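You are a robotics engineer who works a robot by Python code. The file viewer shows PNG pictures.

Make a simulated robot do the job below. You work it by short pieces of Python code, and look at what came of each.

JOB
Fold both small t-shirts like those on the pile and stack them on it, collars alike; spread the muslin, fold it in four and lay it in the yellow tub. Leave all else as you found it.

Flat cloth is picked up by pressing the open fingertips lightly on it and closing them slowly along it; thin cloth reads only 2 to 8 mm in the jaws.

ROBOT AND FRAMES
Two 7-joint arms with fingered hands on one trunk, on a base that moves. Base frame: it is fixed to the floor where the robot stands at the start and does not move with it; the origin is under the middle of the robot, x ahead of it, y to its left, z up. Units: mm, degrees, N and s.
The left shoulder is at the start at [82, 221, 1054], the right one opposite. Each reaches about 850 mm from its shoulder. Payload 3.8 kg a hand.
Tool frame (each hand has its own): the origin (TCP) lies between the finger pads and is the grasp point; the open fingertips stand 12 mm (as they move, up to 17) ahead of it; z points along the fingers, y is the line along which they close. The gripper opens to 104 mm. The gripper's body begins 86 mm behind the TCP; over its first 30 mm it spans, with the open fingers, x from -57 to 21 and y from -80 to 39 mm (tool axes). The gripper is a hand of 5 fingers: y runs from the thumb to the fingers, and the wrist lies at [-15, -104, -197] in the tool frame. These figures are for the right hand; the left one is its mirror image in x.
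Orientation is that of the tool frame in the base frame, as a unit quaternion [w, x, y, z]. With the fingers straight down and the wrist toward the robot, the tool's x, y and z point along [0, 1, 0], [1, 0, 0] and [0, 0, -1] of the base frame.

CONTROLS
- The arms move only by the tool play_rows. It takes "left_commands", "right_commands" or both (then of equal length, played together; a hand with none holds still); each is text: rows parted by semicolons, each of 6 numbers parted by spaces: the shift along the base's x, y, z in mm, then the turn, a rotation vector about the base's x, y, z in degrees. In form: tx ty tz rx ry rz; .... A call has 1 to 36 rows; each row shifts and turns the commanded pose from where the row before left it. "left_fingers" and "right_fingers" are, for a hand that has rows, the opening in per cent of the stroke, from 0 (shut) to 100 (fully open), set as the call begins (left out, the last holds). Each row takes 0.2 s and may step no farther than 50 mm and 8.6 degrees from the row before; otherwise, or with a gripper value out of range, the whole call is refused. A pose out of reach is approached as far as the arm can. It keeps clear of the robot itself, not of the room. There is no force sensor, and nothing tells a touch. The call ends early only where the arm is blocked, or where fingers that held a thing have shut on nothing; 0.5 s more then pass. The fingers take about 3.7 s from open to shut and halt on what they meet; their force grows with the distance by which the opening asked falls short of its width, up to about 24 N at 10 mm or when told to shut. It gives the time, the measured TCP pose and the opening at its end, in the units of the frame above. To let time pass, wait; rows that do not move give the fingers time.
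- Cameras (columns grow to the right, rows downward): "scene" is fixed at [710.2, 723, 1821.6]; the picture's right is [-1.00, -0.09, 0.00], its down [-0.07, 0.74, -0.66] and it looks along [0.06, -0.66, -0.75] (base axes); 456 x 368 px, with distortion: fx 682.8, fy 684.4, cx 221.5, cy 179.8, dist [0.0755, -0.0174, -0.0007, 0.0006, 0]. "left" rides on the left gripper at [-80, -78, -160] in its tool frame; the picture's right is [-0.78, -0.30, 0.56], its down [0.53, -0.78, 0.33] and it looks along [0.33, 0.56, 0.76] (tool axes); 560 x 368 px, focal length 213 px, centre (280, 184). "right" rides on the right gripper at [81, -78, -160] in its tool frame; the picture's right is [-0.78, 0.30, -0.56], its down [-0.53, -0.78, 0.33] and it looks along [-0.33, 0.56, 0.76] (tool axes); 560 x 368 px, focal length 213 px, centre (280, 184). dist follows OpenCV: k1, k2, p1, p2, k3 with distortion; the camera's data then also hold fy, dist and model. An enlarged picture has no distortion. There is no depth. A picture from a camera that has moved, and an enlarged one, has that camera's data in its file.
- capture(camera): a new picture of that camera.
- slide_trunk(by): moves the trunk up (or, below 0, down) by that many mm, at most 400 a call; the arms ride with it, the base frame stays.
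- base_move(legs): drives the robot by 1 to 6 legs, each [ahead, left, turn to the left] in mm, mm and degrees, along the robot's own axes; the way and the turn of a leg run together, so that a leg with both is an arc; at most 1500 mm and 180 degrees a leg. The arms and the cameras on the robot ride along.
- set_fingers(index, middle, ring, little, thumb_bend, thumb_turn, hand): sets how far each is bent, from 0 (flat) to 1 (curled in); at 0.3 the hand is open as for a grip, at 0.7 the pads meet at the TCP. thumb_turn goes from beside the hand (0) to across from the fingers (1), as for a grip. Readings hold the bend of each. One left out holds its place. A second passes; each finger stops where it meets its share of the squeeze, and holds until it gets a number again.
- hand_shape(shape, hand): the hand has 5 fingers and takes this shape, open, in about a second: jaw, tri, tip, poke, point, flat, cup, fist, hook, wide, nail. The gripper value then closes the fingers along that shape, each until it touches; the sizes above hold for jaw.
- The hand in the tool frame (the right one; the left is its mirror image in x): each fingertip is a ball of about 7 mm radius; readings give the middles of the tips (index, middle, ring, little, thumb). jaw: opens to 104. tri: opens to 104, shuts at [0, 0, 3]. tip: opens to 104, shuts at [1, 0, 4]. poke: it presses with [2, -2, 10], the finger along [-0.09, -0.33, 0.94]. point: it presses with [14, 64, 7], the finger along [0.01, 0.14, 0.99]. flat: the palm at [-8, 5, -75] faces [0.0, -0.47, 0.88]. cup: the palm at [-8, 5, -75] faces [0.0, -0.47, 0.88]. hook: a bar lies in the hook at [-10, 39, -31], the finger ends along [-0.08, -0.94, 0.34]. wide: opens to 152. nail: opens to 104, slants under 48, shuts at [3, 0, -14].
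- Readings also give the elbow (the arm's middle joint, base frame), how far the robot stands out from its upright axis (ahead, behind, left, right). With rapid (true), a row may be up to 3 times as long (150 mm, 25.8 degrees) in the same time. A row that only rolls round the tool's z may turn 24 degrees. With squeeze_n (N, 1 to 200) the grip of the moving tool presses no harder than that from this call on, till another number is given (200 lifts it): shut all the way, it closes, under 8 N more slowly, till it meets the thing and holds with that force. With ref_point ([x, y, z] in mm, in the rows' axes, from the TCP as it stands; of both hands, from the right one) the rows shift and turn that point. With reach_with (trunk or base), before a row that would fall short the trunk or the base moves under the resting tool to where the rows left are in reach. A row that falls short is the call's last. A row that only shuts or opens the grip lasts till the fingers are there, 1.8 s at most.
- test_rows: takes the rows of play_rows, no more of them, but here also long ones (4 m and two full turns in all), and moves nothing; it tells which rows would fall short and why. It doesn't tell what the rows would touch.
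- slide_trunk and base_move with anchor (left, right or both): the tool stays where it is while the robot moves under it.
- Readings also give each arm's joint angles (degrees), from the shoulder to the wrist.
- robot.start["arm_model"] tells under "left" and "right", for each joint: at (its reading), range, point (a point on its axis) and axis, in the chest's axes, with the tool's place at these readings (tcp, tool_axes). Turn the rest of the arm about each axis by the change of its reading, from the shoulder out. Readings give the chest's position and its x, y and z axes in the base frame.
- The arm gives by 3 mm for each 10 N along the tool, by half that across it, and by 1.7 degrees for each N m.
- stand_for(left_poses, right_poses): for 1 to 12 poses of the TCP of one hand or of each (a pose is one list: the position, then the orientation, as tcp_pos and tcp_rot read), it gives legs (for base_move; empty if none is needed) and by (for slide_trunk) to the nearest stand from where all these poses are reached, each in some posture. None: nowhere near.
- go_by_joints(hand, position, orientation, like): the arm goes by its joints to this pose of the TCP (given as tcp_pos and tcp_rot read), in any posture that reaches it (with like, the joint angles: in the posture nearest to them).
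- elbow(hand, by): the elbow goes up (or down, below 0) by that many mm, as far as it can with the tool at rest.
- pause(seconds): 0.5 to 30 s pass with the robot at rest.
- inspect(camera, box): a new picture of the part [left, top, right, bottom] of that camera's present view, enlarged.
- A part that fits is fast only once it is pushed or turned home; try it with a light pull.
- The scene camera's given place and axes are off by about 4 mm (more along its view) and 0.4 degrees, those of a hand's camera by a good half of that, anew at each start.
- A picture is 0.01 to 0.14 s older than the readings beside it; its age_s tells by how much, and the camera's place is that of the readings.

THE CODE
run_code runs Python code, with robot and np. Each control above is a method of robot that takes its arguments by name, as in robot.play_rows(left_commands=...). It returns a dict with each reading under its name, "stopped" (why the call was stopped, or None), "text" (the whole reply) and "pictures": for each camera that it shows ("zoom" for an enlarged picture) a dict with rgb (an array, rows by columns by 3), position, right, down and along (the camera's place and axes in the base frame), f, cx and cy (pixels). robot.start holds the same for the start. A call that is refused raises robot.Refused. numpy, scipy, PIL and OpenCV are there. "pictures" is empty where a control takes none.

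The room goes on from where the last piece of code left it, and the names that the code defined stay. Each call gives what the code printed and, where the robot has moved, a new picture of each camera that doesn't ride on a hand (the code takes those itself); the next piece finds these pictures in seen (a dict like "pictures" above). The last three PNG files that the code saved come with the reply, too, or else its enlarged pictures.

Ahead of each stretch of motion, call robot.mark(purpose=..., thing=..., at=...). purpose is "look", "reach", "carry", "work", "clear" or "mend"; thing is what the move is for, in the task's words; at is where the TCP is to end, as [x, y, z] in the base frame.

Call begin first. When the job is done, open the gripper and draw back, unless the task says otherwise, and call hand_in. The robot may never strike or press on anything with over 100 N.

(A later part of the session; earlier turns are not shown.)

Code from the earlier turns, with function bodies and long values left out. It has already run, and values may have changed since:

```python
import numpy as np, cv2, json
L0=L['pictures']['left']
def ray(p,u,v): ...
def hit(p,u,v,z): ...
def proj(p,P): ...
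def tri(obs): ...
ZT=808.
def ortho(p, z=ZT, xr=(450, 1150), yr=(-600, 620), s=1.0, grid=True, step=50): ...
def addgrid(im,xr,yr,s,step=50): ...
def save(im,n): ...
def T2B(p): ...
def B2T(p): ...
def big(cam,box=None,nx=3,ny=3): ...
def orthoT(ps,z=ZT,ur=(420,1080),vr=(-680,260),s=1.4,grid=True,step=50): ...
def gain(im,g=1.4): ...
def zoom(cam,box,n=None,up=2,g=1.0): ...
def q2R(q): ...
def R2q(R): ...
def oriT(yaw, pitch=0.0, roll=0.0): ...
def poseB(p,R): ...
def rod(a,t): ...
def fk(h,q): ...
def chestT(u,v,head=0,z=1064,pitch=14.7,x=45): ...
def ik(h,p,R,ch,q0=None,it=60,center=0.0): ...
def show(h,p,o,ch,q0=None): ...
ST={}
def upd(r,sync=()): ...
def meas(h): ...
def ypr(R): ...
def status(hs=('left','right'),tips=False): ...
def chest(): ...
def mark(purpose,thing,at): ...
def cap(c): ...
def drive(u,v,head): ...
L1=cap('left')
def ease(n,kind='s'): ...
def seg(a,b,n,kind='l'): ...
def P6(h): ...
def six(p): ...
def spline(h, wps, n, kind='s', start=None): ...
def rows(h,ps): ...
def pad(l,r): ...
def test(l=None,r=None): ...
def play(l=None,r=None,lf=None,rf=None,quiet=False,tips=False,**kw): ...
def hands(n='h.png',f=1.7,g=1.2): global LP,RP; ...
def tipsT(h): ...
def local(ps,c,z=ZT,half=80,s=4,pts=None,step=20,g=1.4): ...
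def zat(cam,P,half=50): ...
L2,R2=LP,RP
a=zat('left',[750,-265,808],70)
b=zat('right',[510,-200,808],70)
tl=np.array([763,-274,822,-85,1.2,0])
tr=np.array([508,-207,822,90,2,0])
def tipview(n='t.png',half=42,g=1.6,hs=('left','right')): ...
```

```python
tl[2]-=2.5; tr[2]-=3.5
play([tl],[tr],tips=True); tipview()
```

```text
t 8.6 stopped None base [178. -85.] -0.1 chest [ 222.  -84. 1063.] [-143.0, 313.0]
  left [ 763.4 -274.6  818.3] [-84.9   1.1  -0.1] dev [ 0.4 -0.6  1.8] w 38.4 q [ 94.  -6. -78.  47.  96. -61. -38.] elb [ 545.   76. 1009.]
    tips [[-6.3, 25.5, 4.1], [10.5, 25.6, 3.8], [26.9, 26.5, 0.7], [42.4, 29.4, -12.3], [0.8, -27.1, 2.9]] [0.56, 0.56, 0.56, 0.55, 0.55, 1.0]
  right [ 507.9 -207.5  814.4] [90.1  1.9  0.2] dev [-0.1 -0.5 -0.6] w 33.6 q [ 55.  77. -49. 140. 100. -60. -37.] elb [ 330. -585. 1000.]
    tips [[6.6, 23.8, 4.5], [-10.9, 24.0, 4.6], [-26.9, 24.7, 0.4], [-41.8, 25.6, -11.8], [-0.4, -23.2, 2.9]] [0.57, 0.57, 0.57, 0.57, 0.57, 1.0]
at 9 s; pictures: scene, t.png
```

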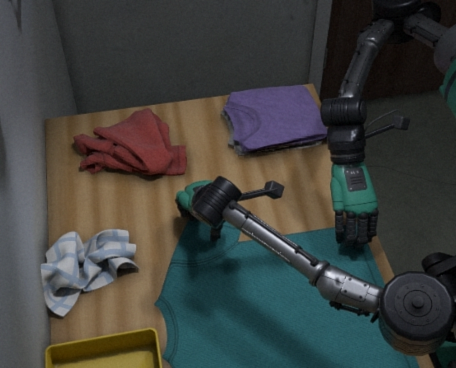

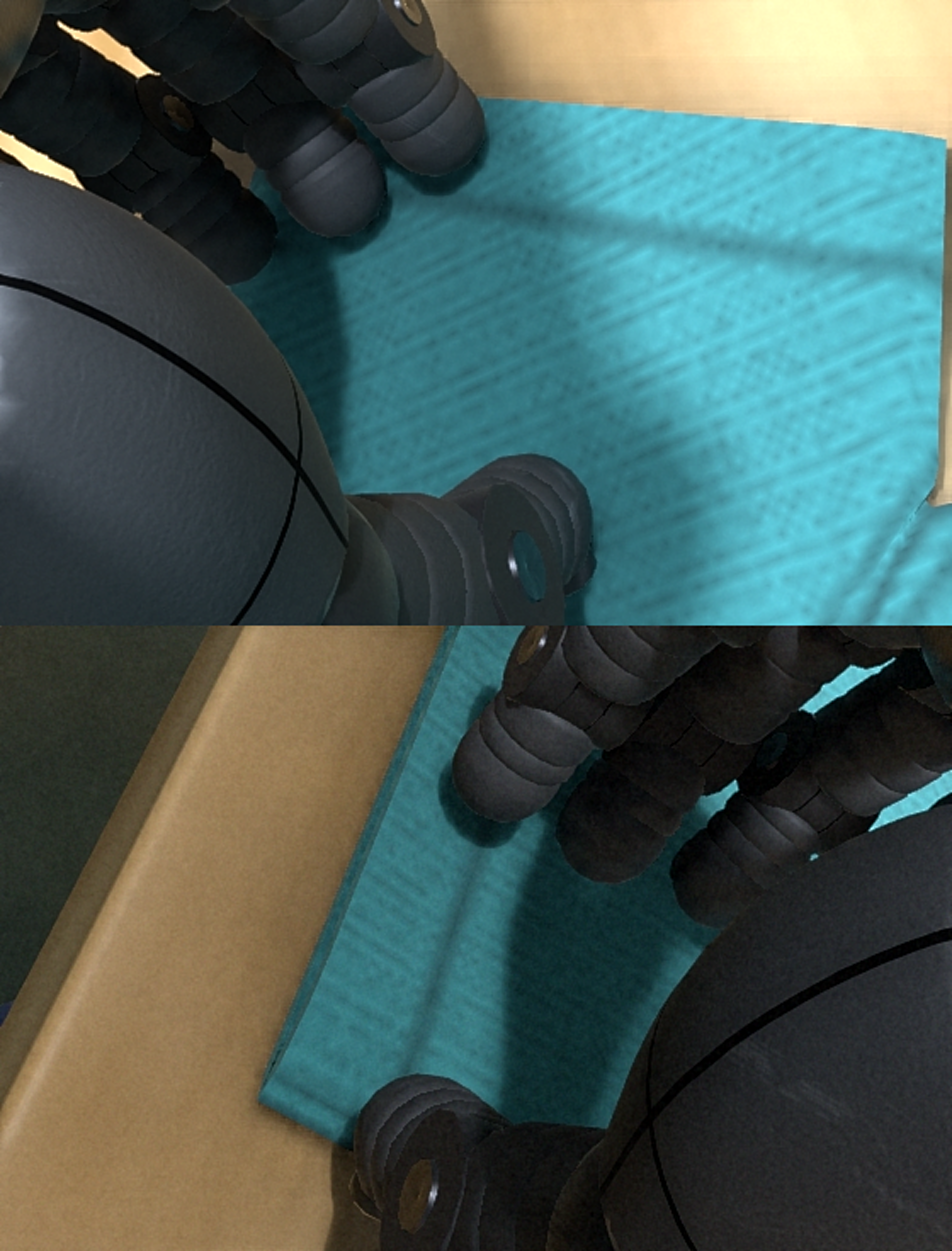

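```python
tl[4]=0; tr[2]-=3; tr[4]=1
play([tl],[tr],tips=True); tipview()
```

```text
t 9.4 stopped None base [178. -85.] -0.1 chest [ 222.  -84. 1065.] [-143.0, 313.0]
  left [ 763.5 -275.   818.4] [-84.9   0.3   0.2] dev [ 0.5 -1.   1.9] w 35.6 q [ 96.  -7. -80.  46.  98. -60. -39.] elb [ 544.   73. 1015.]
    tips [[-6.3, 25.5, 4.1], [10.5, 25.6, 3.8], [26.9, 26.5, 0.7], [42.4, 29.4, -12.3], [-0.3, -26.7, 3.8]] [0.56, 0.56, 0.56, 0.55, 0.58, 1.0]
  right [ 508.2 -207.6  811.3] [90.1  1.1  0.1] dev [ 0.2 -0.6 -0.7] w 33.6 q [ 55.  76. -49. 140.  98. -60. -36.] elb [ 333. -584.  998.]
    tips [[6.6, 23.8, 4.5], [-10.9, 24.0, 4.6], [-26.9, 24.7, 0.4], [-41.8, 25.6, -11.8], [-0.4, -23.2, 2.9]] [0.57, 0.57, 0.57, 0.57, 0.57, 1.0]
at 9 s; pictures: scene, t.png
```

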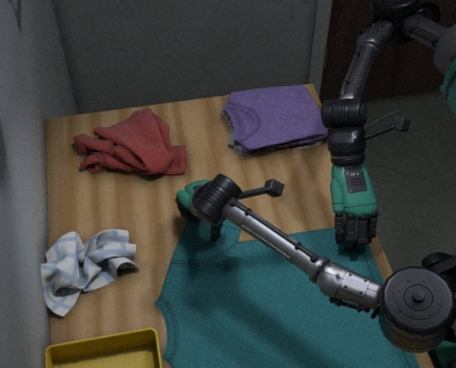

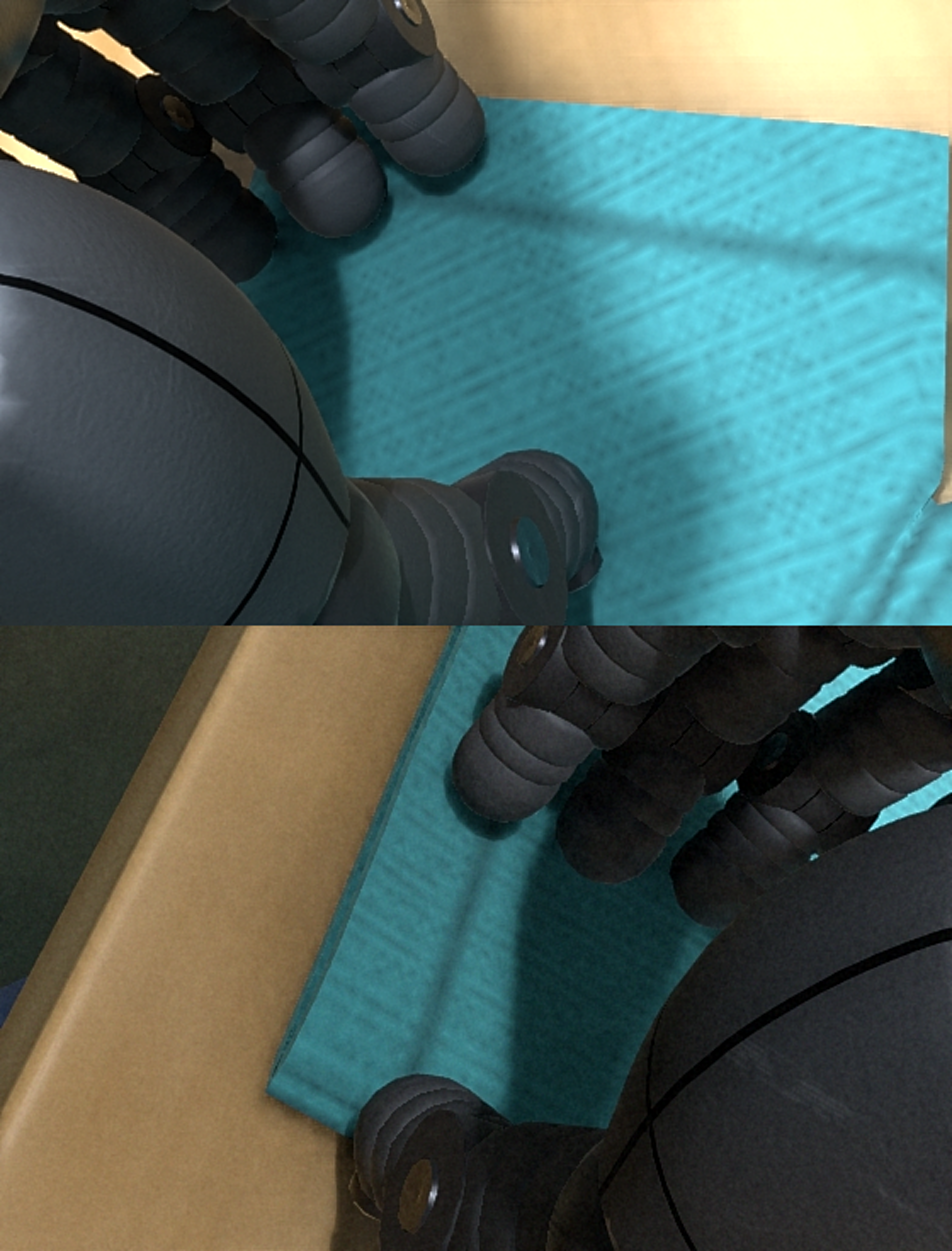

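```python
tr[2]-=3
play(None,[tr],tips=True); tipview()
```

```text
t 10.1 stopped None base [178. -85.] -0.1 chest [ 222.  -83. 1064.] [-143.0, 313.0]
  right [ 508.3 -206.8  809.6] [90.1  1.2 -0. ] dev [0.3 0.2 0.6] w 33.9 q [ 54.  76. -49. 140.  98. -60. -36.] elb [ 333. -584.  998.]
    tips [[6.6, 23.8, 4.5], [-10.9, 24.0, 4.6], [-26.9, 24.7, 0.4], [-41.8, 25.6, -11.8], [-0.4, -23.2, 2.9]] [0.58, 0.57, 0.57, 0.57, 0.57, 1.0]
at 10 s; pictures: scene, t.png
```

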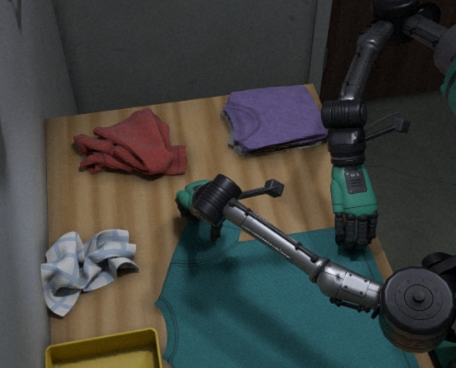

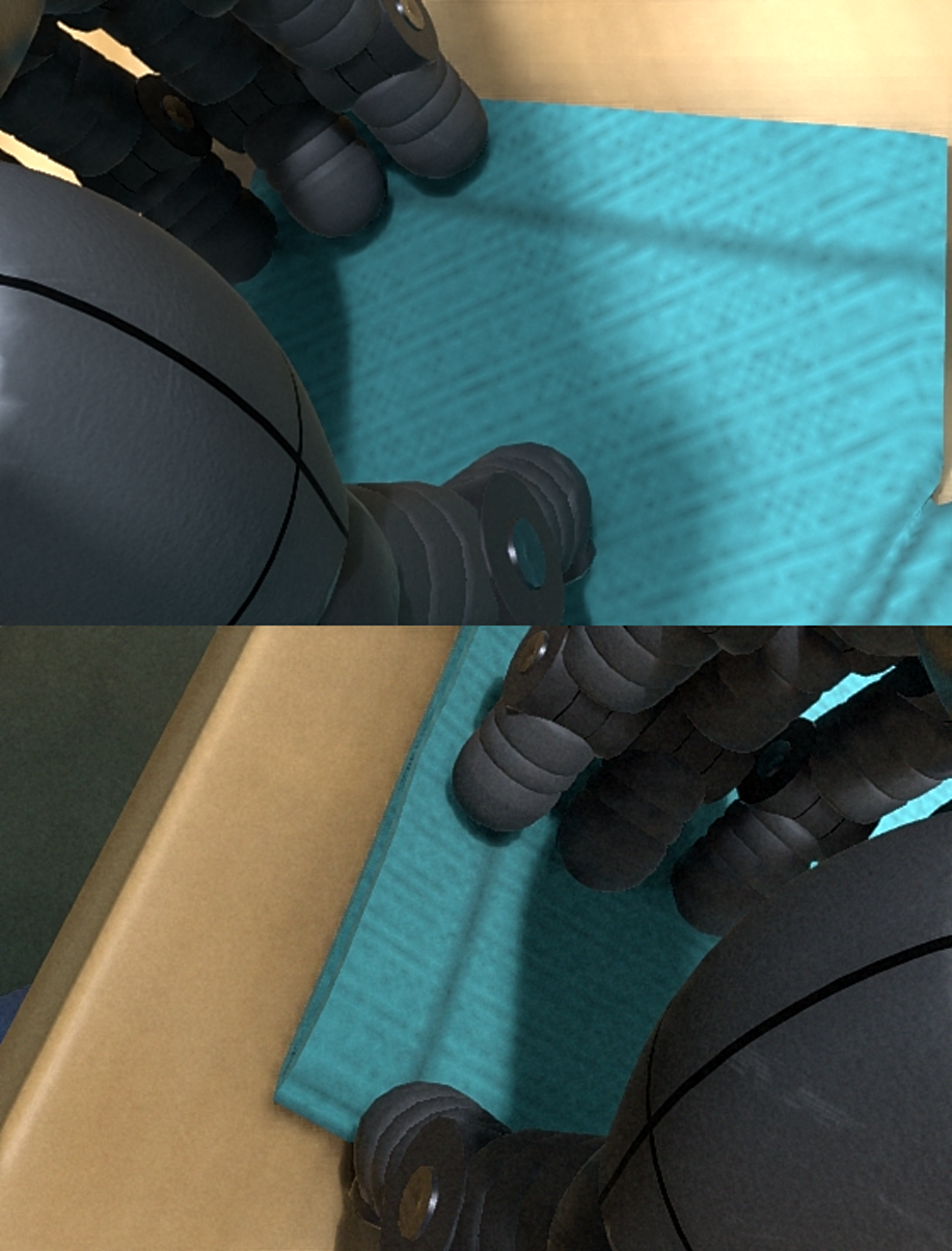

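```python
mark('work','teal t-shirt, right side fold',[763,-259,817])
tl2=tl+[-1.4,16,0,0,0,0]; tr[2]-=1; tr2=tr+[0,14.5,0,0,0,0]
play(seg(tl,tl2,6)+[tl2]*2,seg(tr,tr2,6)+[tr2]*2,lf=0,rf=0,tips=True); tipview()
```

```text
t 12.2 stopped None base [178. -85.] -0.1 chest [ 221.  -83. 1064.] [-143.0, 313.0]
  left [ 760.9 -258.6  818.6] [-84.9   0.3   0.2] dev [-0.7 -0.6  2.1] w 0.0 q [ 97.  -2. -84.  52. 102. -59. -37.] elb [ 550.   96. 1020.]
    tips [[-4.8, 3.5, 3.5], [11.0, 1.8, 3.7], [27.0, -0.8, 0.9], [43.1, 2.6, -12.7], [-0.3, -9.7, 4.7]] [0.69, 0.71, 0.72, 0.72, 0.7, 1.0]
  right [ 508.3 -192.1  810.5] [90.2  1.3 -0.1] dev [0.3 0.4 2.5] w 0.0 q [ 56.  73. -50. 140.  95. -62. -32.] elb [ 345. -577.  984.]
    tips [[5.6, 4.9, 5.2], [-11.3, 4.2, 4.7], [-27.9, 0.0, 1.5], [-42.4, 2.1, -12.6], [-0.4, -10.9, 4.1]] [0.69, 0.7, 0.72, 0.72, 0.7, 1.0]
at 12 s; pictures: scene, t.png
```

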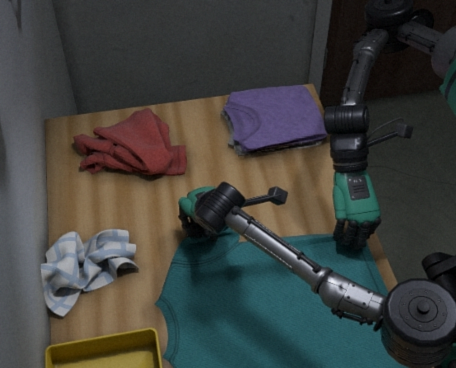

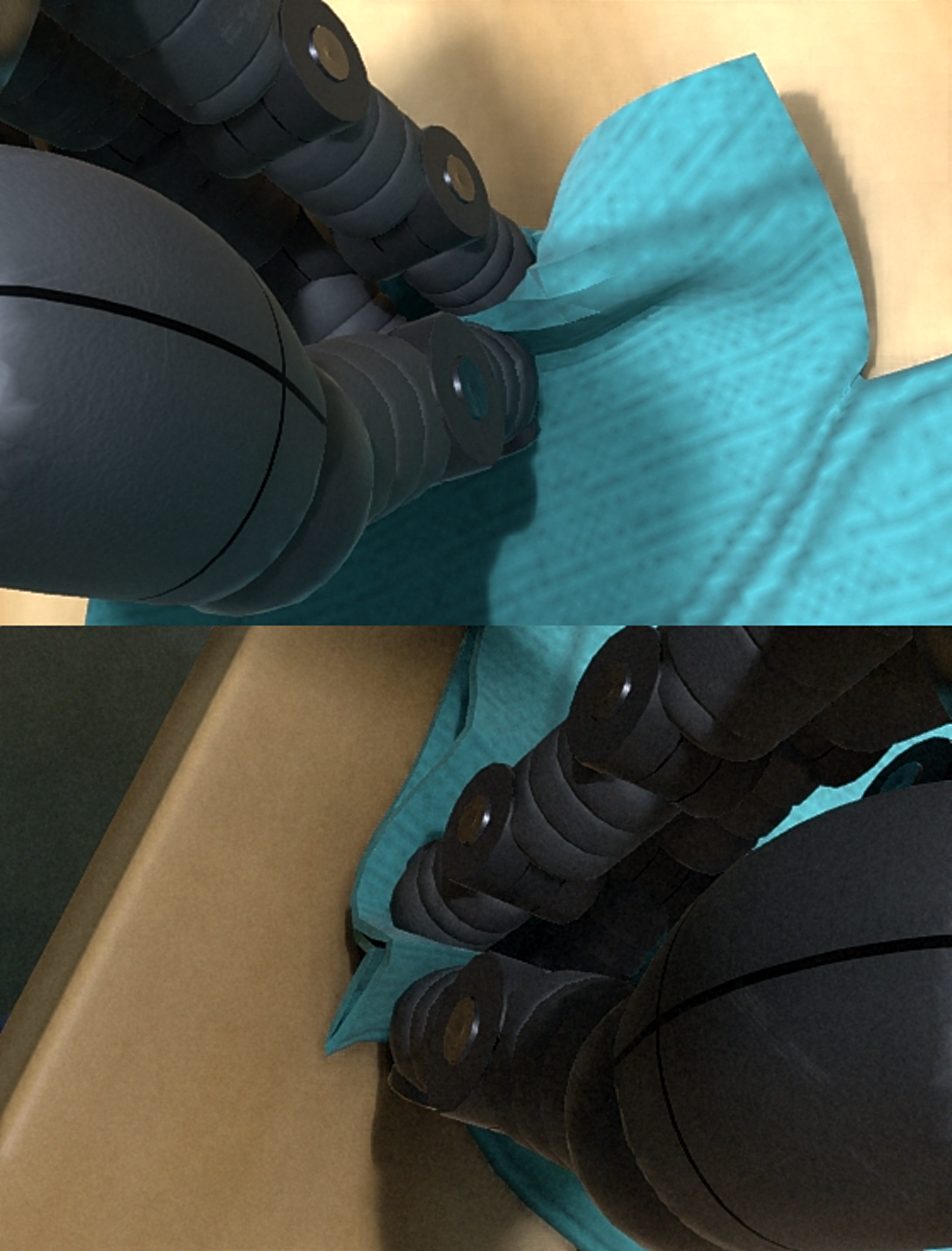

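```python
l=spline('left',[[762,-241,858,-85,6],[762,-206,881,-85,14],[762,-170,885,-85,22],[762,-130,869,-85,32],[762,-98,839,-85,40]],14)
r_=spline('right',[[508,-187,823,90,-10],[508,-173,832,90,-32],[508,-154,834,90,-55]],14)
t=test(l,r_)
if t['text'].startswith('every'):
    mark('work','teal t-shirt, right side fold',[762,-98,839])
    play(l,r_); hands()
    SZ=zoom('scene',[150,190,420,368],'z1.png',g=1.4)
```

```text
left 14 max step 19.4 mm 3.9 deg
right 14 max step 5.2 mm 5.0 deg
every row is in reach
left fingertips at the last pose, as now bent (base frame): [[755.0, 106.0, 838.0], [772.0, 115.0, 836.0], [785.0, 122.0, 838.0], [798.0, 134.0, 849.0], [758.0, 117.0, 830.0]]
right fingertips at the last pose, as now bent (base frame): [[525.0, -13.0, 827.0], [542.0, -7.0, 827.0], [558.0, -3.0, 833.0], [569.0, 12.0, 839.0], [533.0, -19.0, 839.0]]
t 15.7 stopped stopped in row 14 (left hand): the arm was blocked; the commanded pose is now the measured one base [178. -85.] -0.1 chest [ 222.  -84. 1064.] [-143.0, 313.0]
  left [ 761.6 -105.3  848.2] [-84.9  38.1   0.1] dev [-0.4 -7.3  9.2] w 0.0 q [ 70.  34. -58.  80. 126. -51. -70.] elb [482. 278. 922.]
  right [ 507.9 -156.8  833.5] [ 89.6 -52.2  -0.4] dev [-0.1 -2.8 -0.5] w 0.0 q [ 100.   23.  -89.  122.   88. -106.    8.] elb [ 539. -394. 1031.]
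clock: 15.7
left_tcp_pos: [761.5, 106.0, 848.2]
left_tcp_rot: [0.321, 0.93, 0.172, 0.06]
left_grip_width: 0.0
left_shape: jaw
left_bend: [0.69, 0.72, 0.72, 0.72, 0.71, 1.0]
left_fingertips: [[-7.0, 4.0, 5.0], [12.0, -1.0, 4.2], [27.0, -0.8, 0.9], [43.1, 2.6, -12.7], [-1.0, -7.8, 2.6]]
left_joint angles: [70.2, 33.6, -57.7, 80.5, 126.3, -51.3, -70.2]
left_elbow: [388.0, 399.1, 921.9]
right_tcp_pos: [531.4, -12.6, 833.5]
right_tcp_rot: [0.062, -0.122, 0.89, -0.436]
right_grip_width: 0.0
right_shape: jaw
right_bend: [0.67, 0.72, 0.72, 0.72, 0.7, 1.0]
right_fingertips: [[8.0, 5.0, 5.2], [-12.2, 1.
at 16 s; pictures: scene, h.png, z1.png
```

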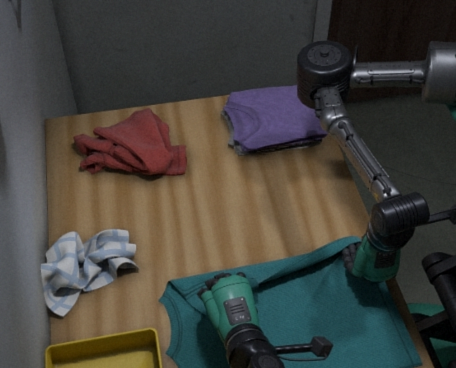

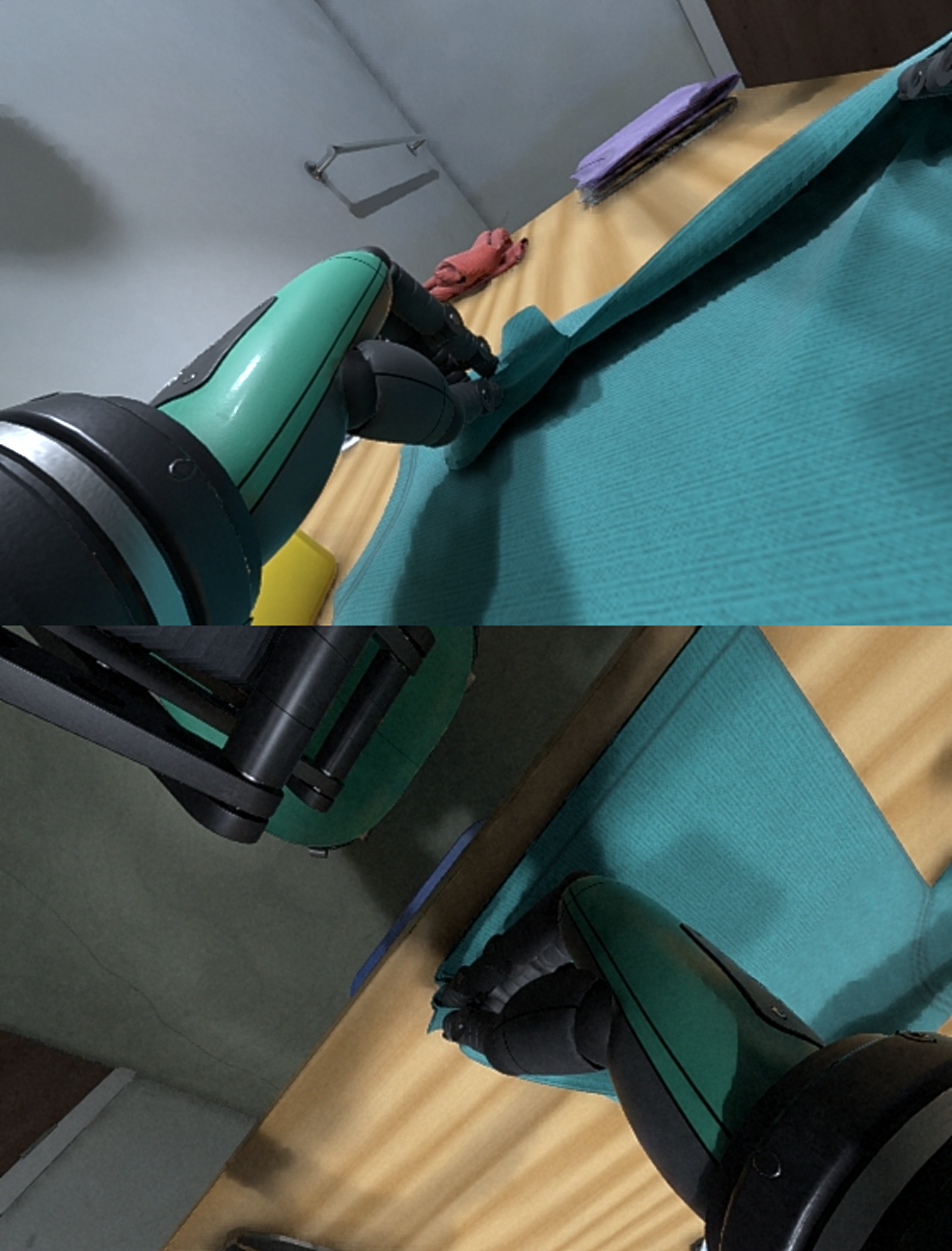

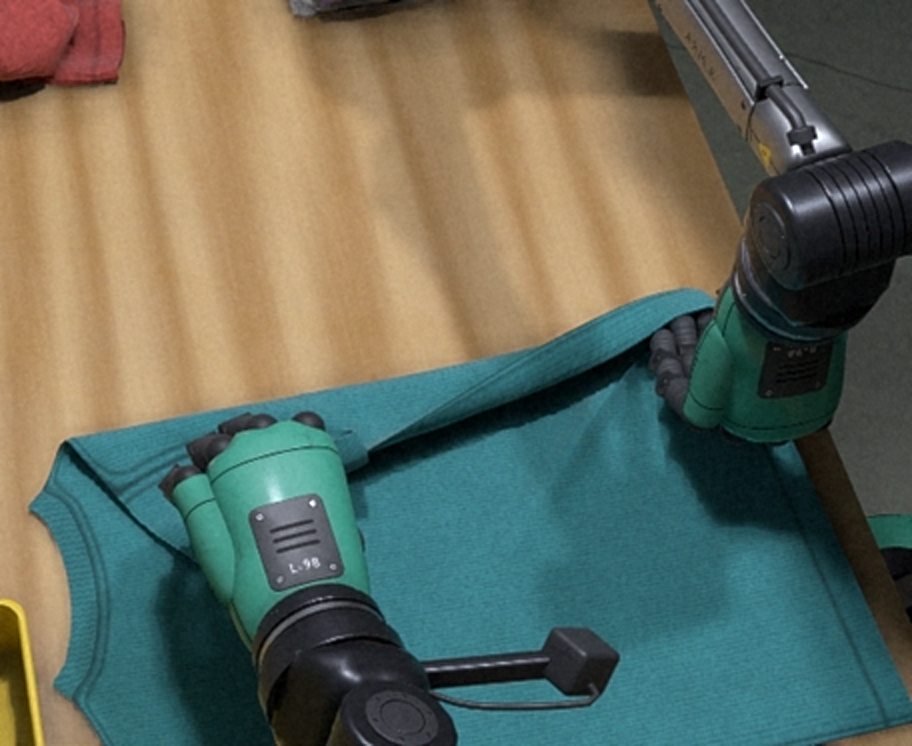

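```python
upd(ST,('left','right'))
ims=[]
for z in (808,840,870):
    ims.append(np.hstack([orthoT(p,z,(380,900),(120,460),0.9) for p in (L0,L1,R2)]))
save(gain(np.vstack(ims),1.4),'o1.png')
save(gain(cv2.resize(R2['rgb'][0:200,280:560],None,fx=4,fy=4,interpolation=cv2.INTER_CUBIC),1.5),'z1.png')
```

```text
at 16 s; pictures: o1.png, z1.png
```

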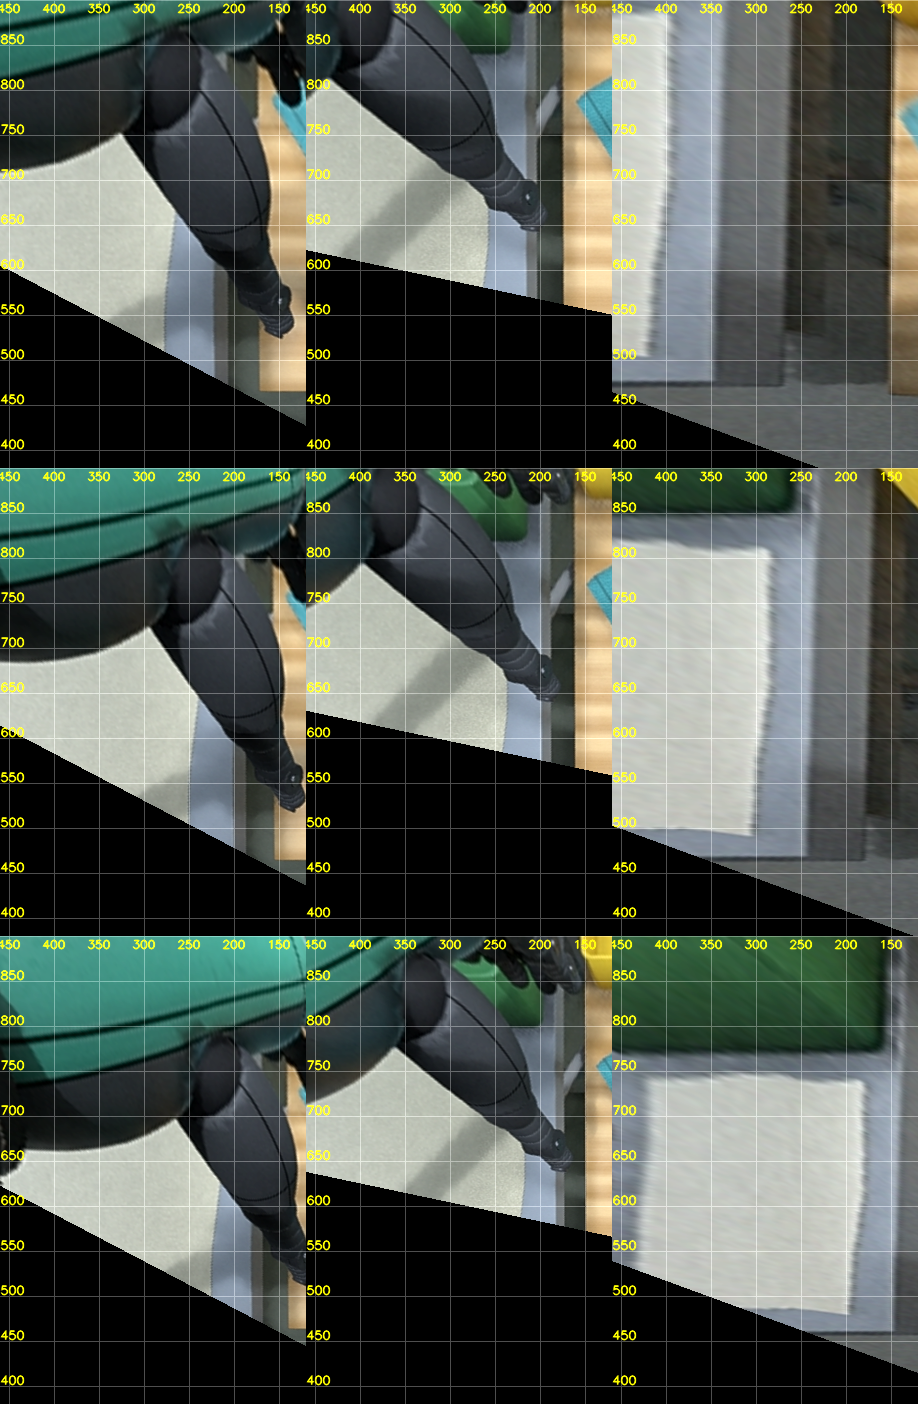

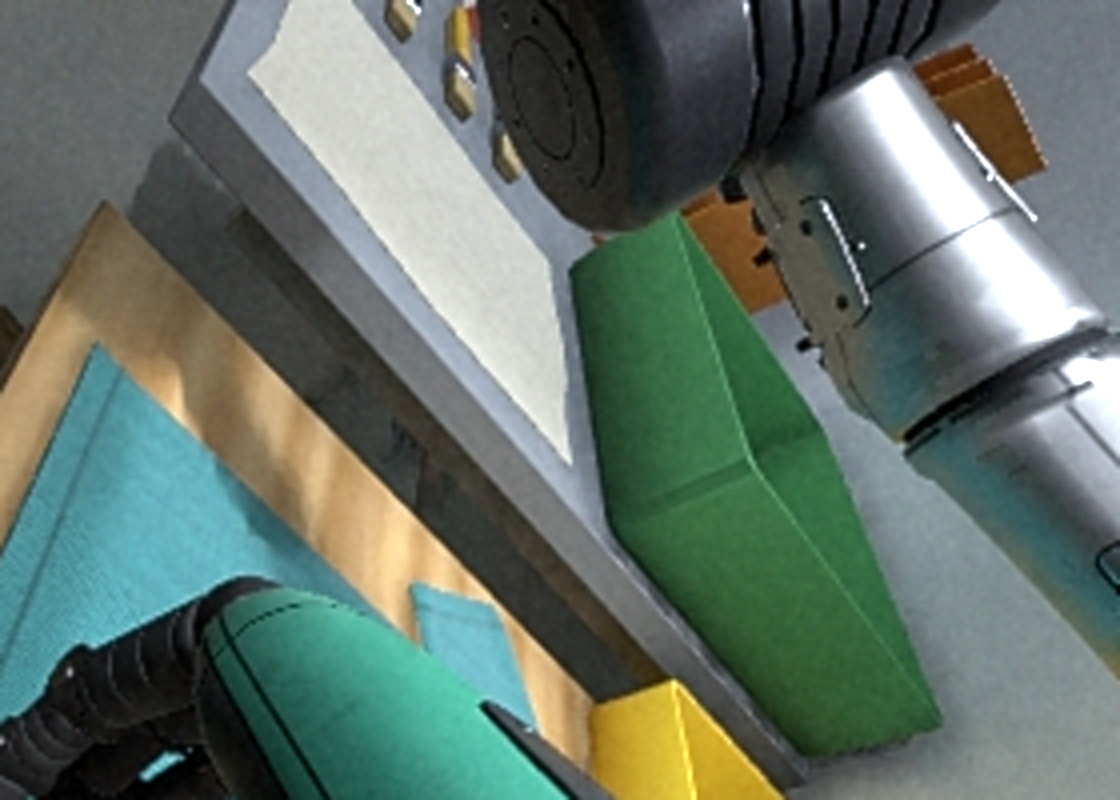

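```python
print({k:v for k,v in t.items() if k not in('pictures','text')})
a=zoom('left',[420,0,560,130],'z1.png',g=1.6)
b=zoom('right',[220,150,380,290],'z2.png',g=2.2)
SB=big('scene',[140,200,430,368],2,2)
save(gain(orthoT(SB,812,(440,920),(-330,100),2.2),1.4),'o1.png')
```

```text
{'stopped': None, 'every row is in reach': '', 'left fingertips at the last pose, as now bent (base frame)': [[755.0, 106.0, 838.0], [772.0, 115.0, 836.0], [785.0, 122.0, 838.0], [798.0, 134.0, 849.0], [758.0, 117.0, 830.0]], 'right fingertips at the last pose, as now bent (base frame)': [[525.0, -13.0, 827.0], [542.0, -7.0, 827.0], [558.0, -3.0, 833.0], [569.0, 12.0, 839.0], [533.0, -19.0, 839.0]]}
at 16 s; pictures: z1.png, z2.png, o1.png
```

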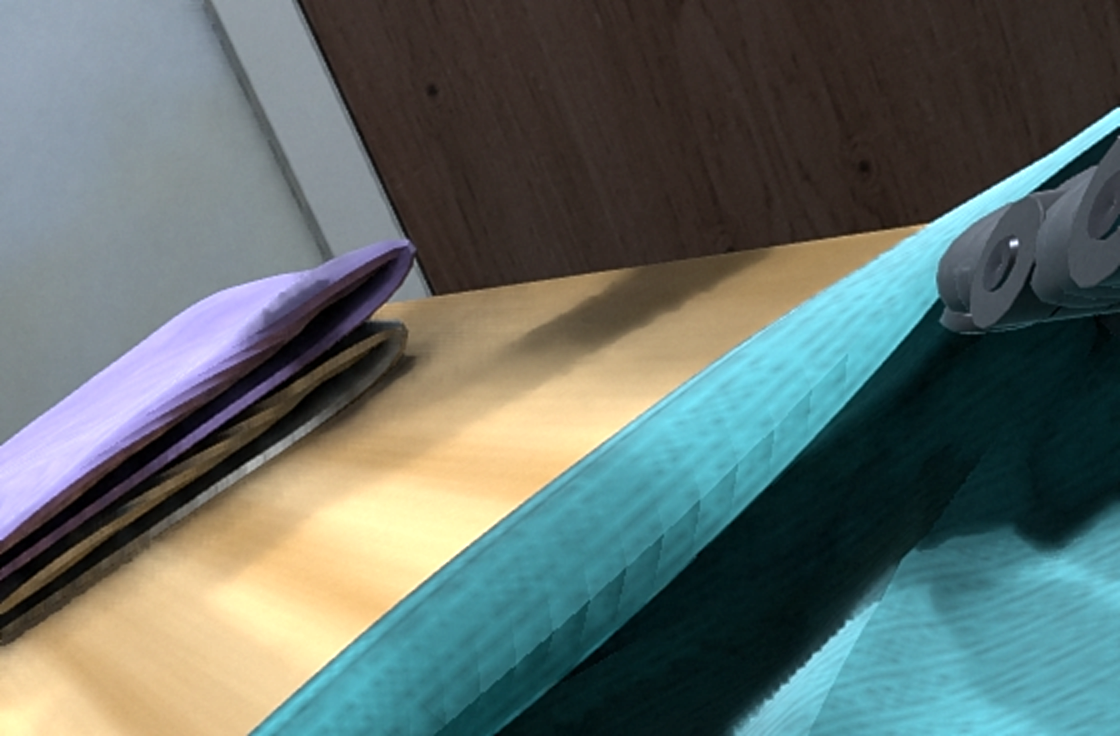

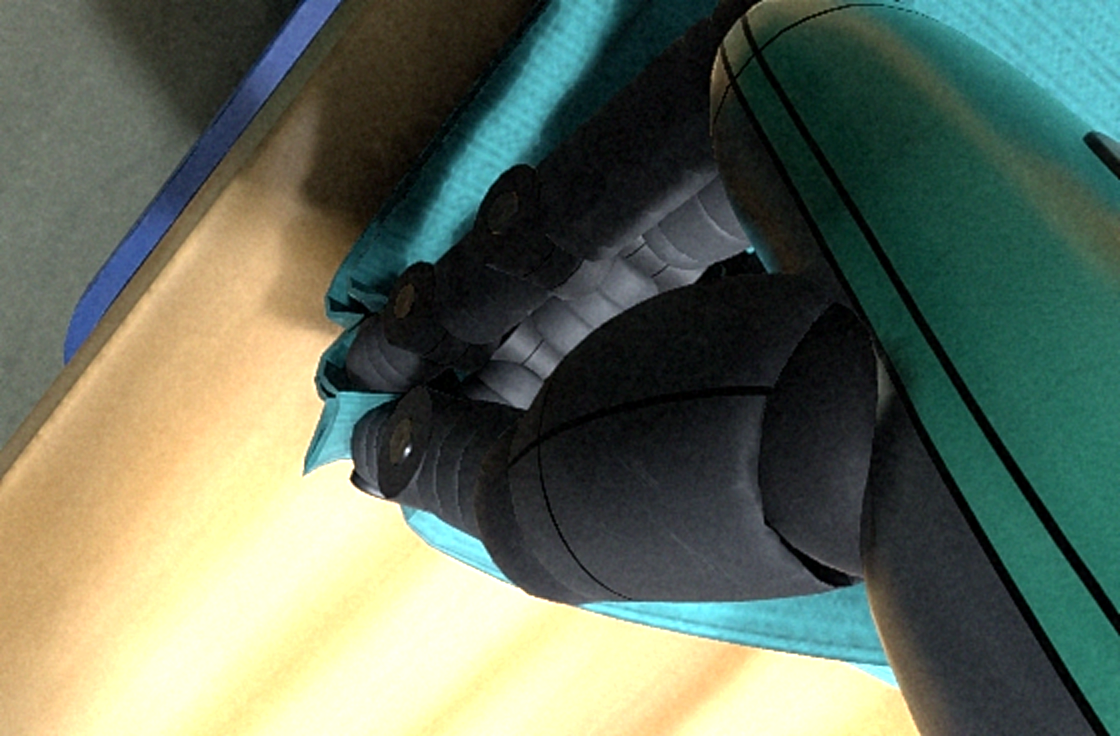

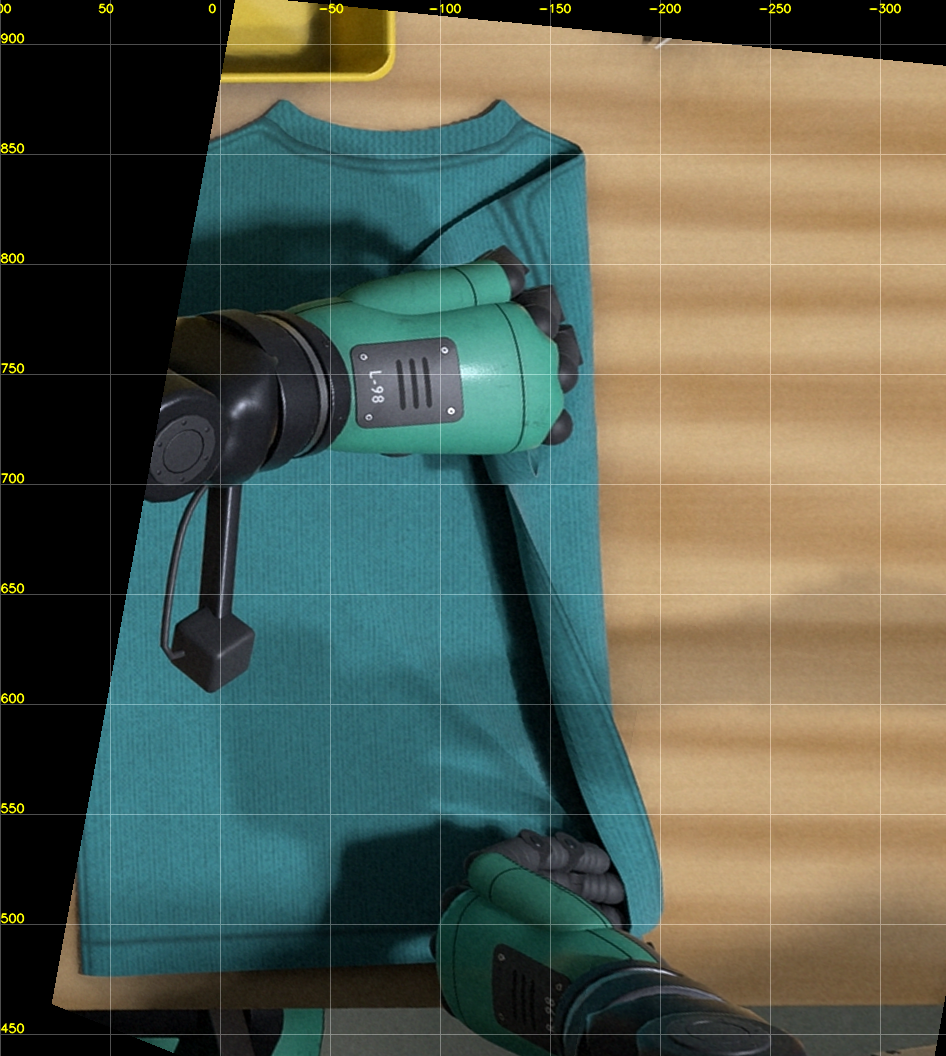

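```python
mark('mend','left elbow clear of the counter',meas('left')[0])
upd(robot.elbow(hand='left',by=80),('left','right')); status()
mark('work','teal t-shirt, right side fold',[762,-98,838])
play(spline('left',[[762,-98,838,-85,36]],3),spline('right',[[508,-151,832,90,-54]],3))
```

```text
t 17.2 stopped None base [178. -85.] -0.1 chest [ 223.  -83. 1064.] [-143.0, 313.0]
  left [ 762.2 -105.   848.1] [-85.1  38.1   0. ] dev [0. 0. 0.] w 0.0 q [ 92.  39. -91.  80. 160. -42. -88.] elb [ 503.  296. 1000.]
  right [ 508.5 -156.4  833.1] [ 89.6 -52.2  -0.4] dev [0. 0. 0.] w 0.0 q [ 100.   23.  -89.  122.   88. -107.    8.] elb [ 539. -393. 1031.]
t 18.4 stopped None base [178. -85.] -0.1 chest [ 223.  -83. 1065.] [-143.0, 313.0]
  left [761.9 -97.7 838.9] [-85.1  36.1   0. ] dev [-0.1  0.3  0.9] w 0.0 q [ 89.  39. -87.  80. 154. -43. -84.] elb [499. 297. 992.]
  right [ 508.3 -151.   833. ] [ 90.2 -54.1   0.3] dev [ 0.3 -0.   1. ] w 0.0 q [ 105.   21.  -94.  119.   91. -103.    9.] elb [ 544. -380. 1056.]
at 19 s; pictures: scene
```

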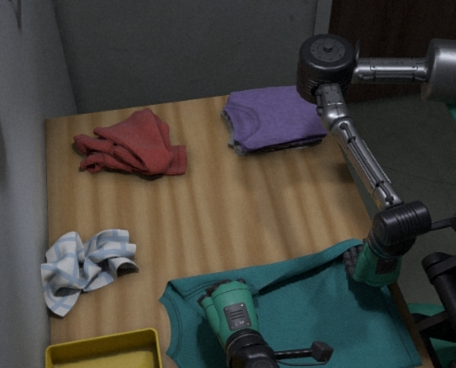

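```python
mark('clear','teal t-shirt, right side fold',[745,10,895])
l0=P6('left'); r0=P6('right')
l=[l0,l0]+spline('left',[[762,-48,838,-85,30],[745,10,895,-85,10]],10)
r_=[r0,r0]+spline('right',[[508,-100,834,90,-54],[520,-85,885,90,-30]],10)
t=test(l,r_)
if t['text'].startswith('every'):
    play(l,r_,lf=16,rf=16); hands()
    SB=big('scene',[140,200,430,368],2,2)
    save(gain(orthoT(SB,812,(440,920),(-330,100),2.2),1.4),'o1.png')
```

```text
left 12 max step 15.8 mm 3.6 deg
right 12 max step 18.4 mm 5.0 deg
every row is in reach
left fingertips at the last pose, as now bent (base frame): [[709.0, 205.0, 891.0], [725.0, 216.0, 892.0], [739.0, 221.0, 895.0], [754.0, 227.0, 908.0], [710.0, 219.0, 891.0]]
right fingertips at the last pose, as now bent (base frame): [[515.0, 59.0, 879.0], [535.0, 62.0, 883.0], [549.0, 66.0, 885.0], [562.0, 79.0, 895.0], [525.0, 51.0, 886.0]]
t 22.6 stopped None base [178. -85.] -0.1 chest [ 223.  -83. 1065.] [-143.0, 313.0]
  left [745.1   9.2 895.7] [-84.9  10.    0. ] dev [ 0.1 -0.8  0.7] w 18.2 q [105.  48. -88.  88. 126. -60. -54.] elb [ 477.  336. 1058.]
  right [520.4 -85.3 885.1] [ 90.  -30.4   0. ] dev [ 0.4 -0.3  0.1] w 17.4 q [107.  25. -82. 120.  95. -90.   5.] elb [ 537. -402. 1069.]
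at 23 s; pictures: scene, h.png, o1.png
```

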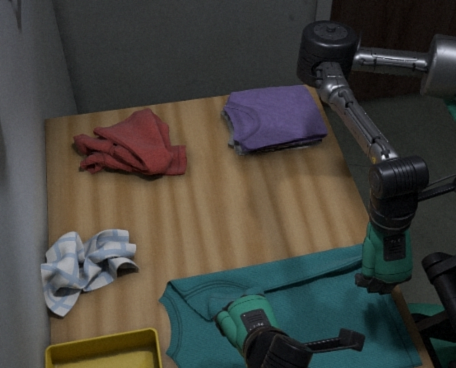

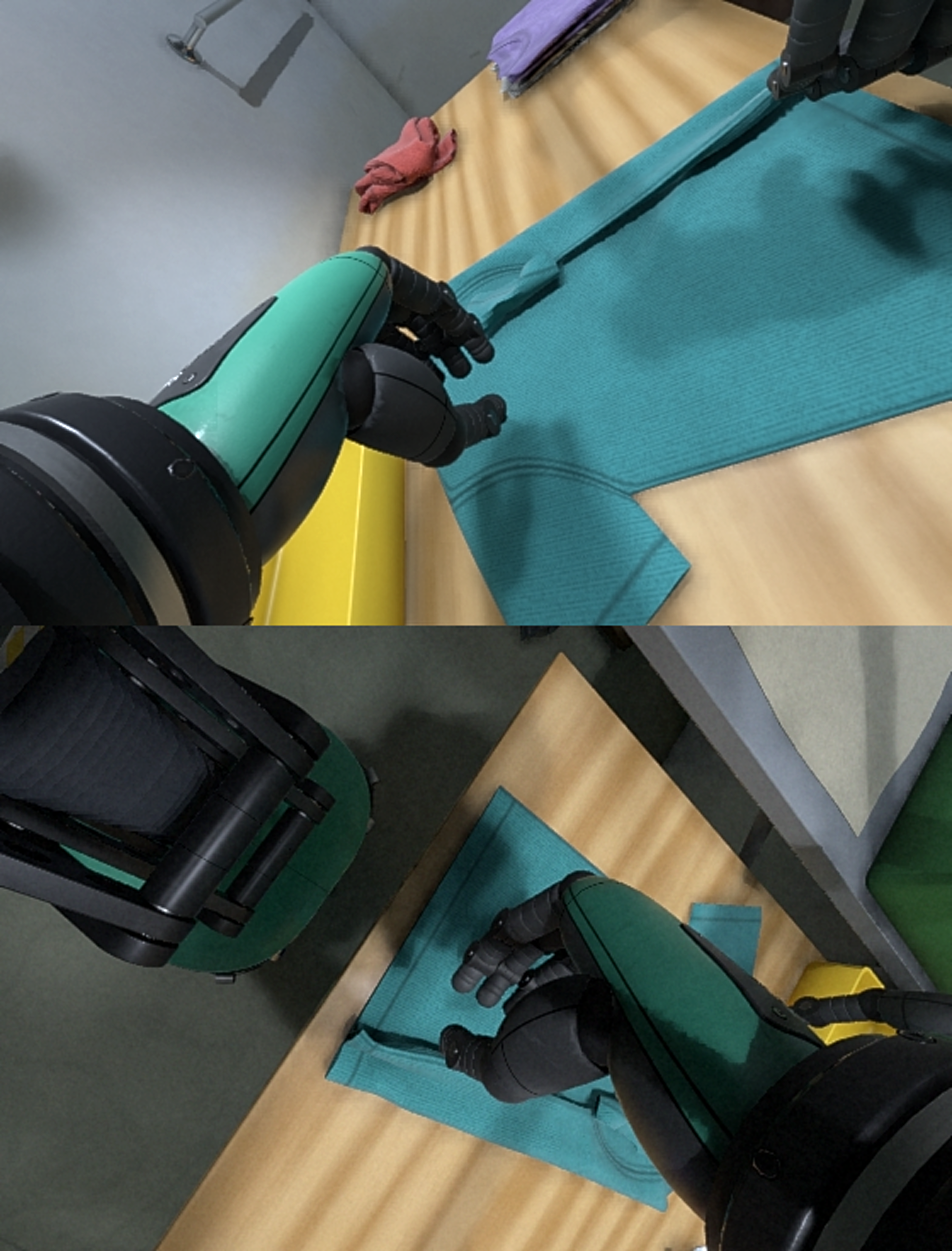

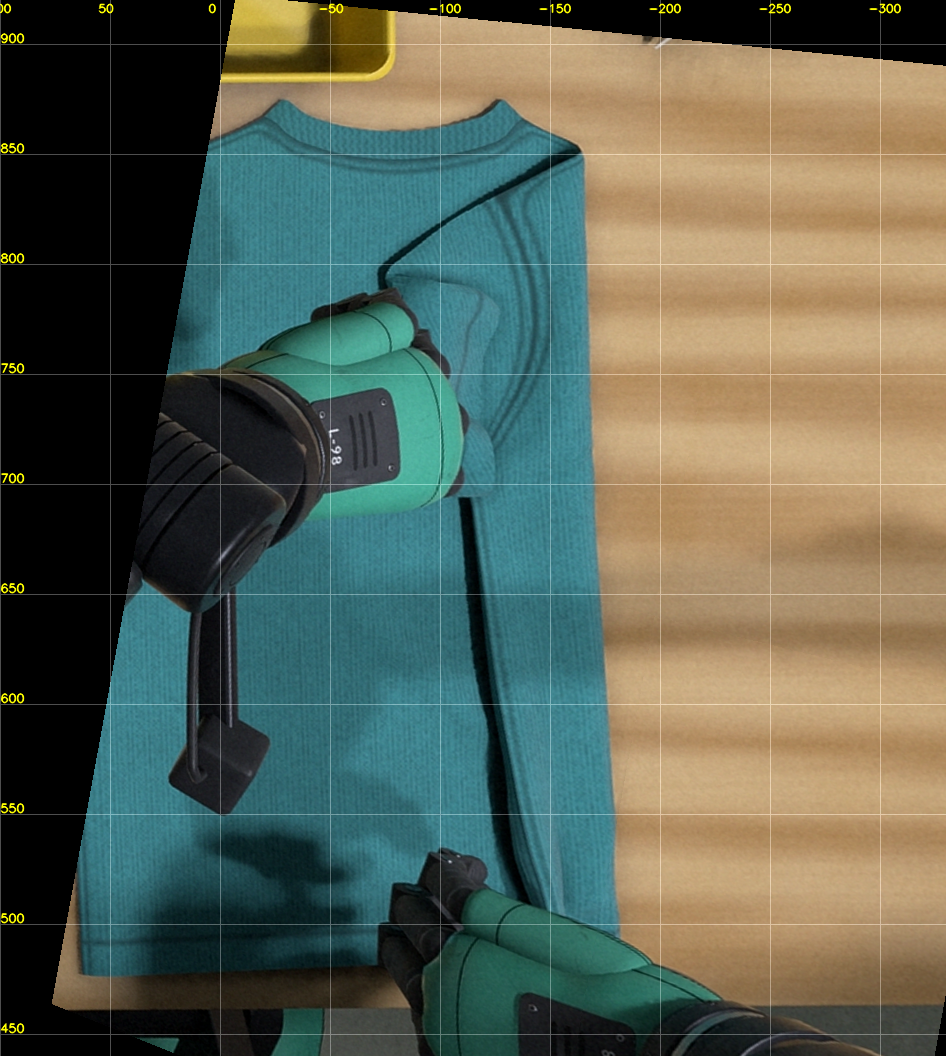

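```python
a=zoom('left',[250,110,370,220],'z1.png',g=1.4)
b=zoom('right',[180,210,290,300],'z2.png',g=2.2)
save(np.hstack([gain(orthoT(big('right',[180,80,460,368],2,2),802,(440,920),(-250,200),1.5),1.8),gain(orthoT(big('left',[240,20,560,368],2,2),807,(440,920),(-250,200),1.5),1.2)]),'o1.png')
```

```text
at 23 s; pictures: z1.png, z2.png, o1.png
```

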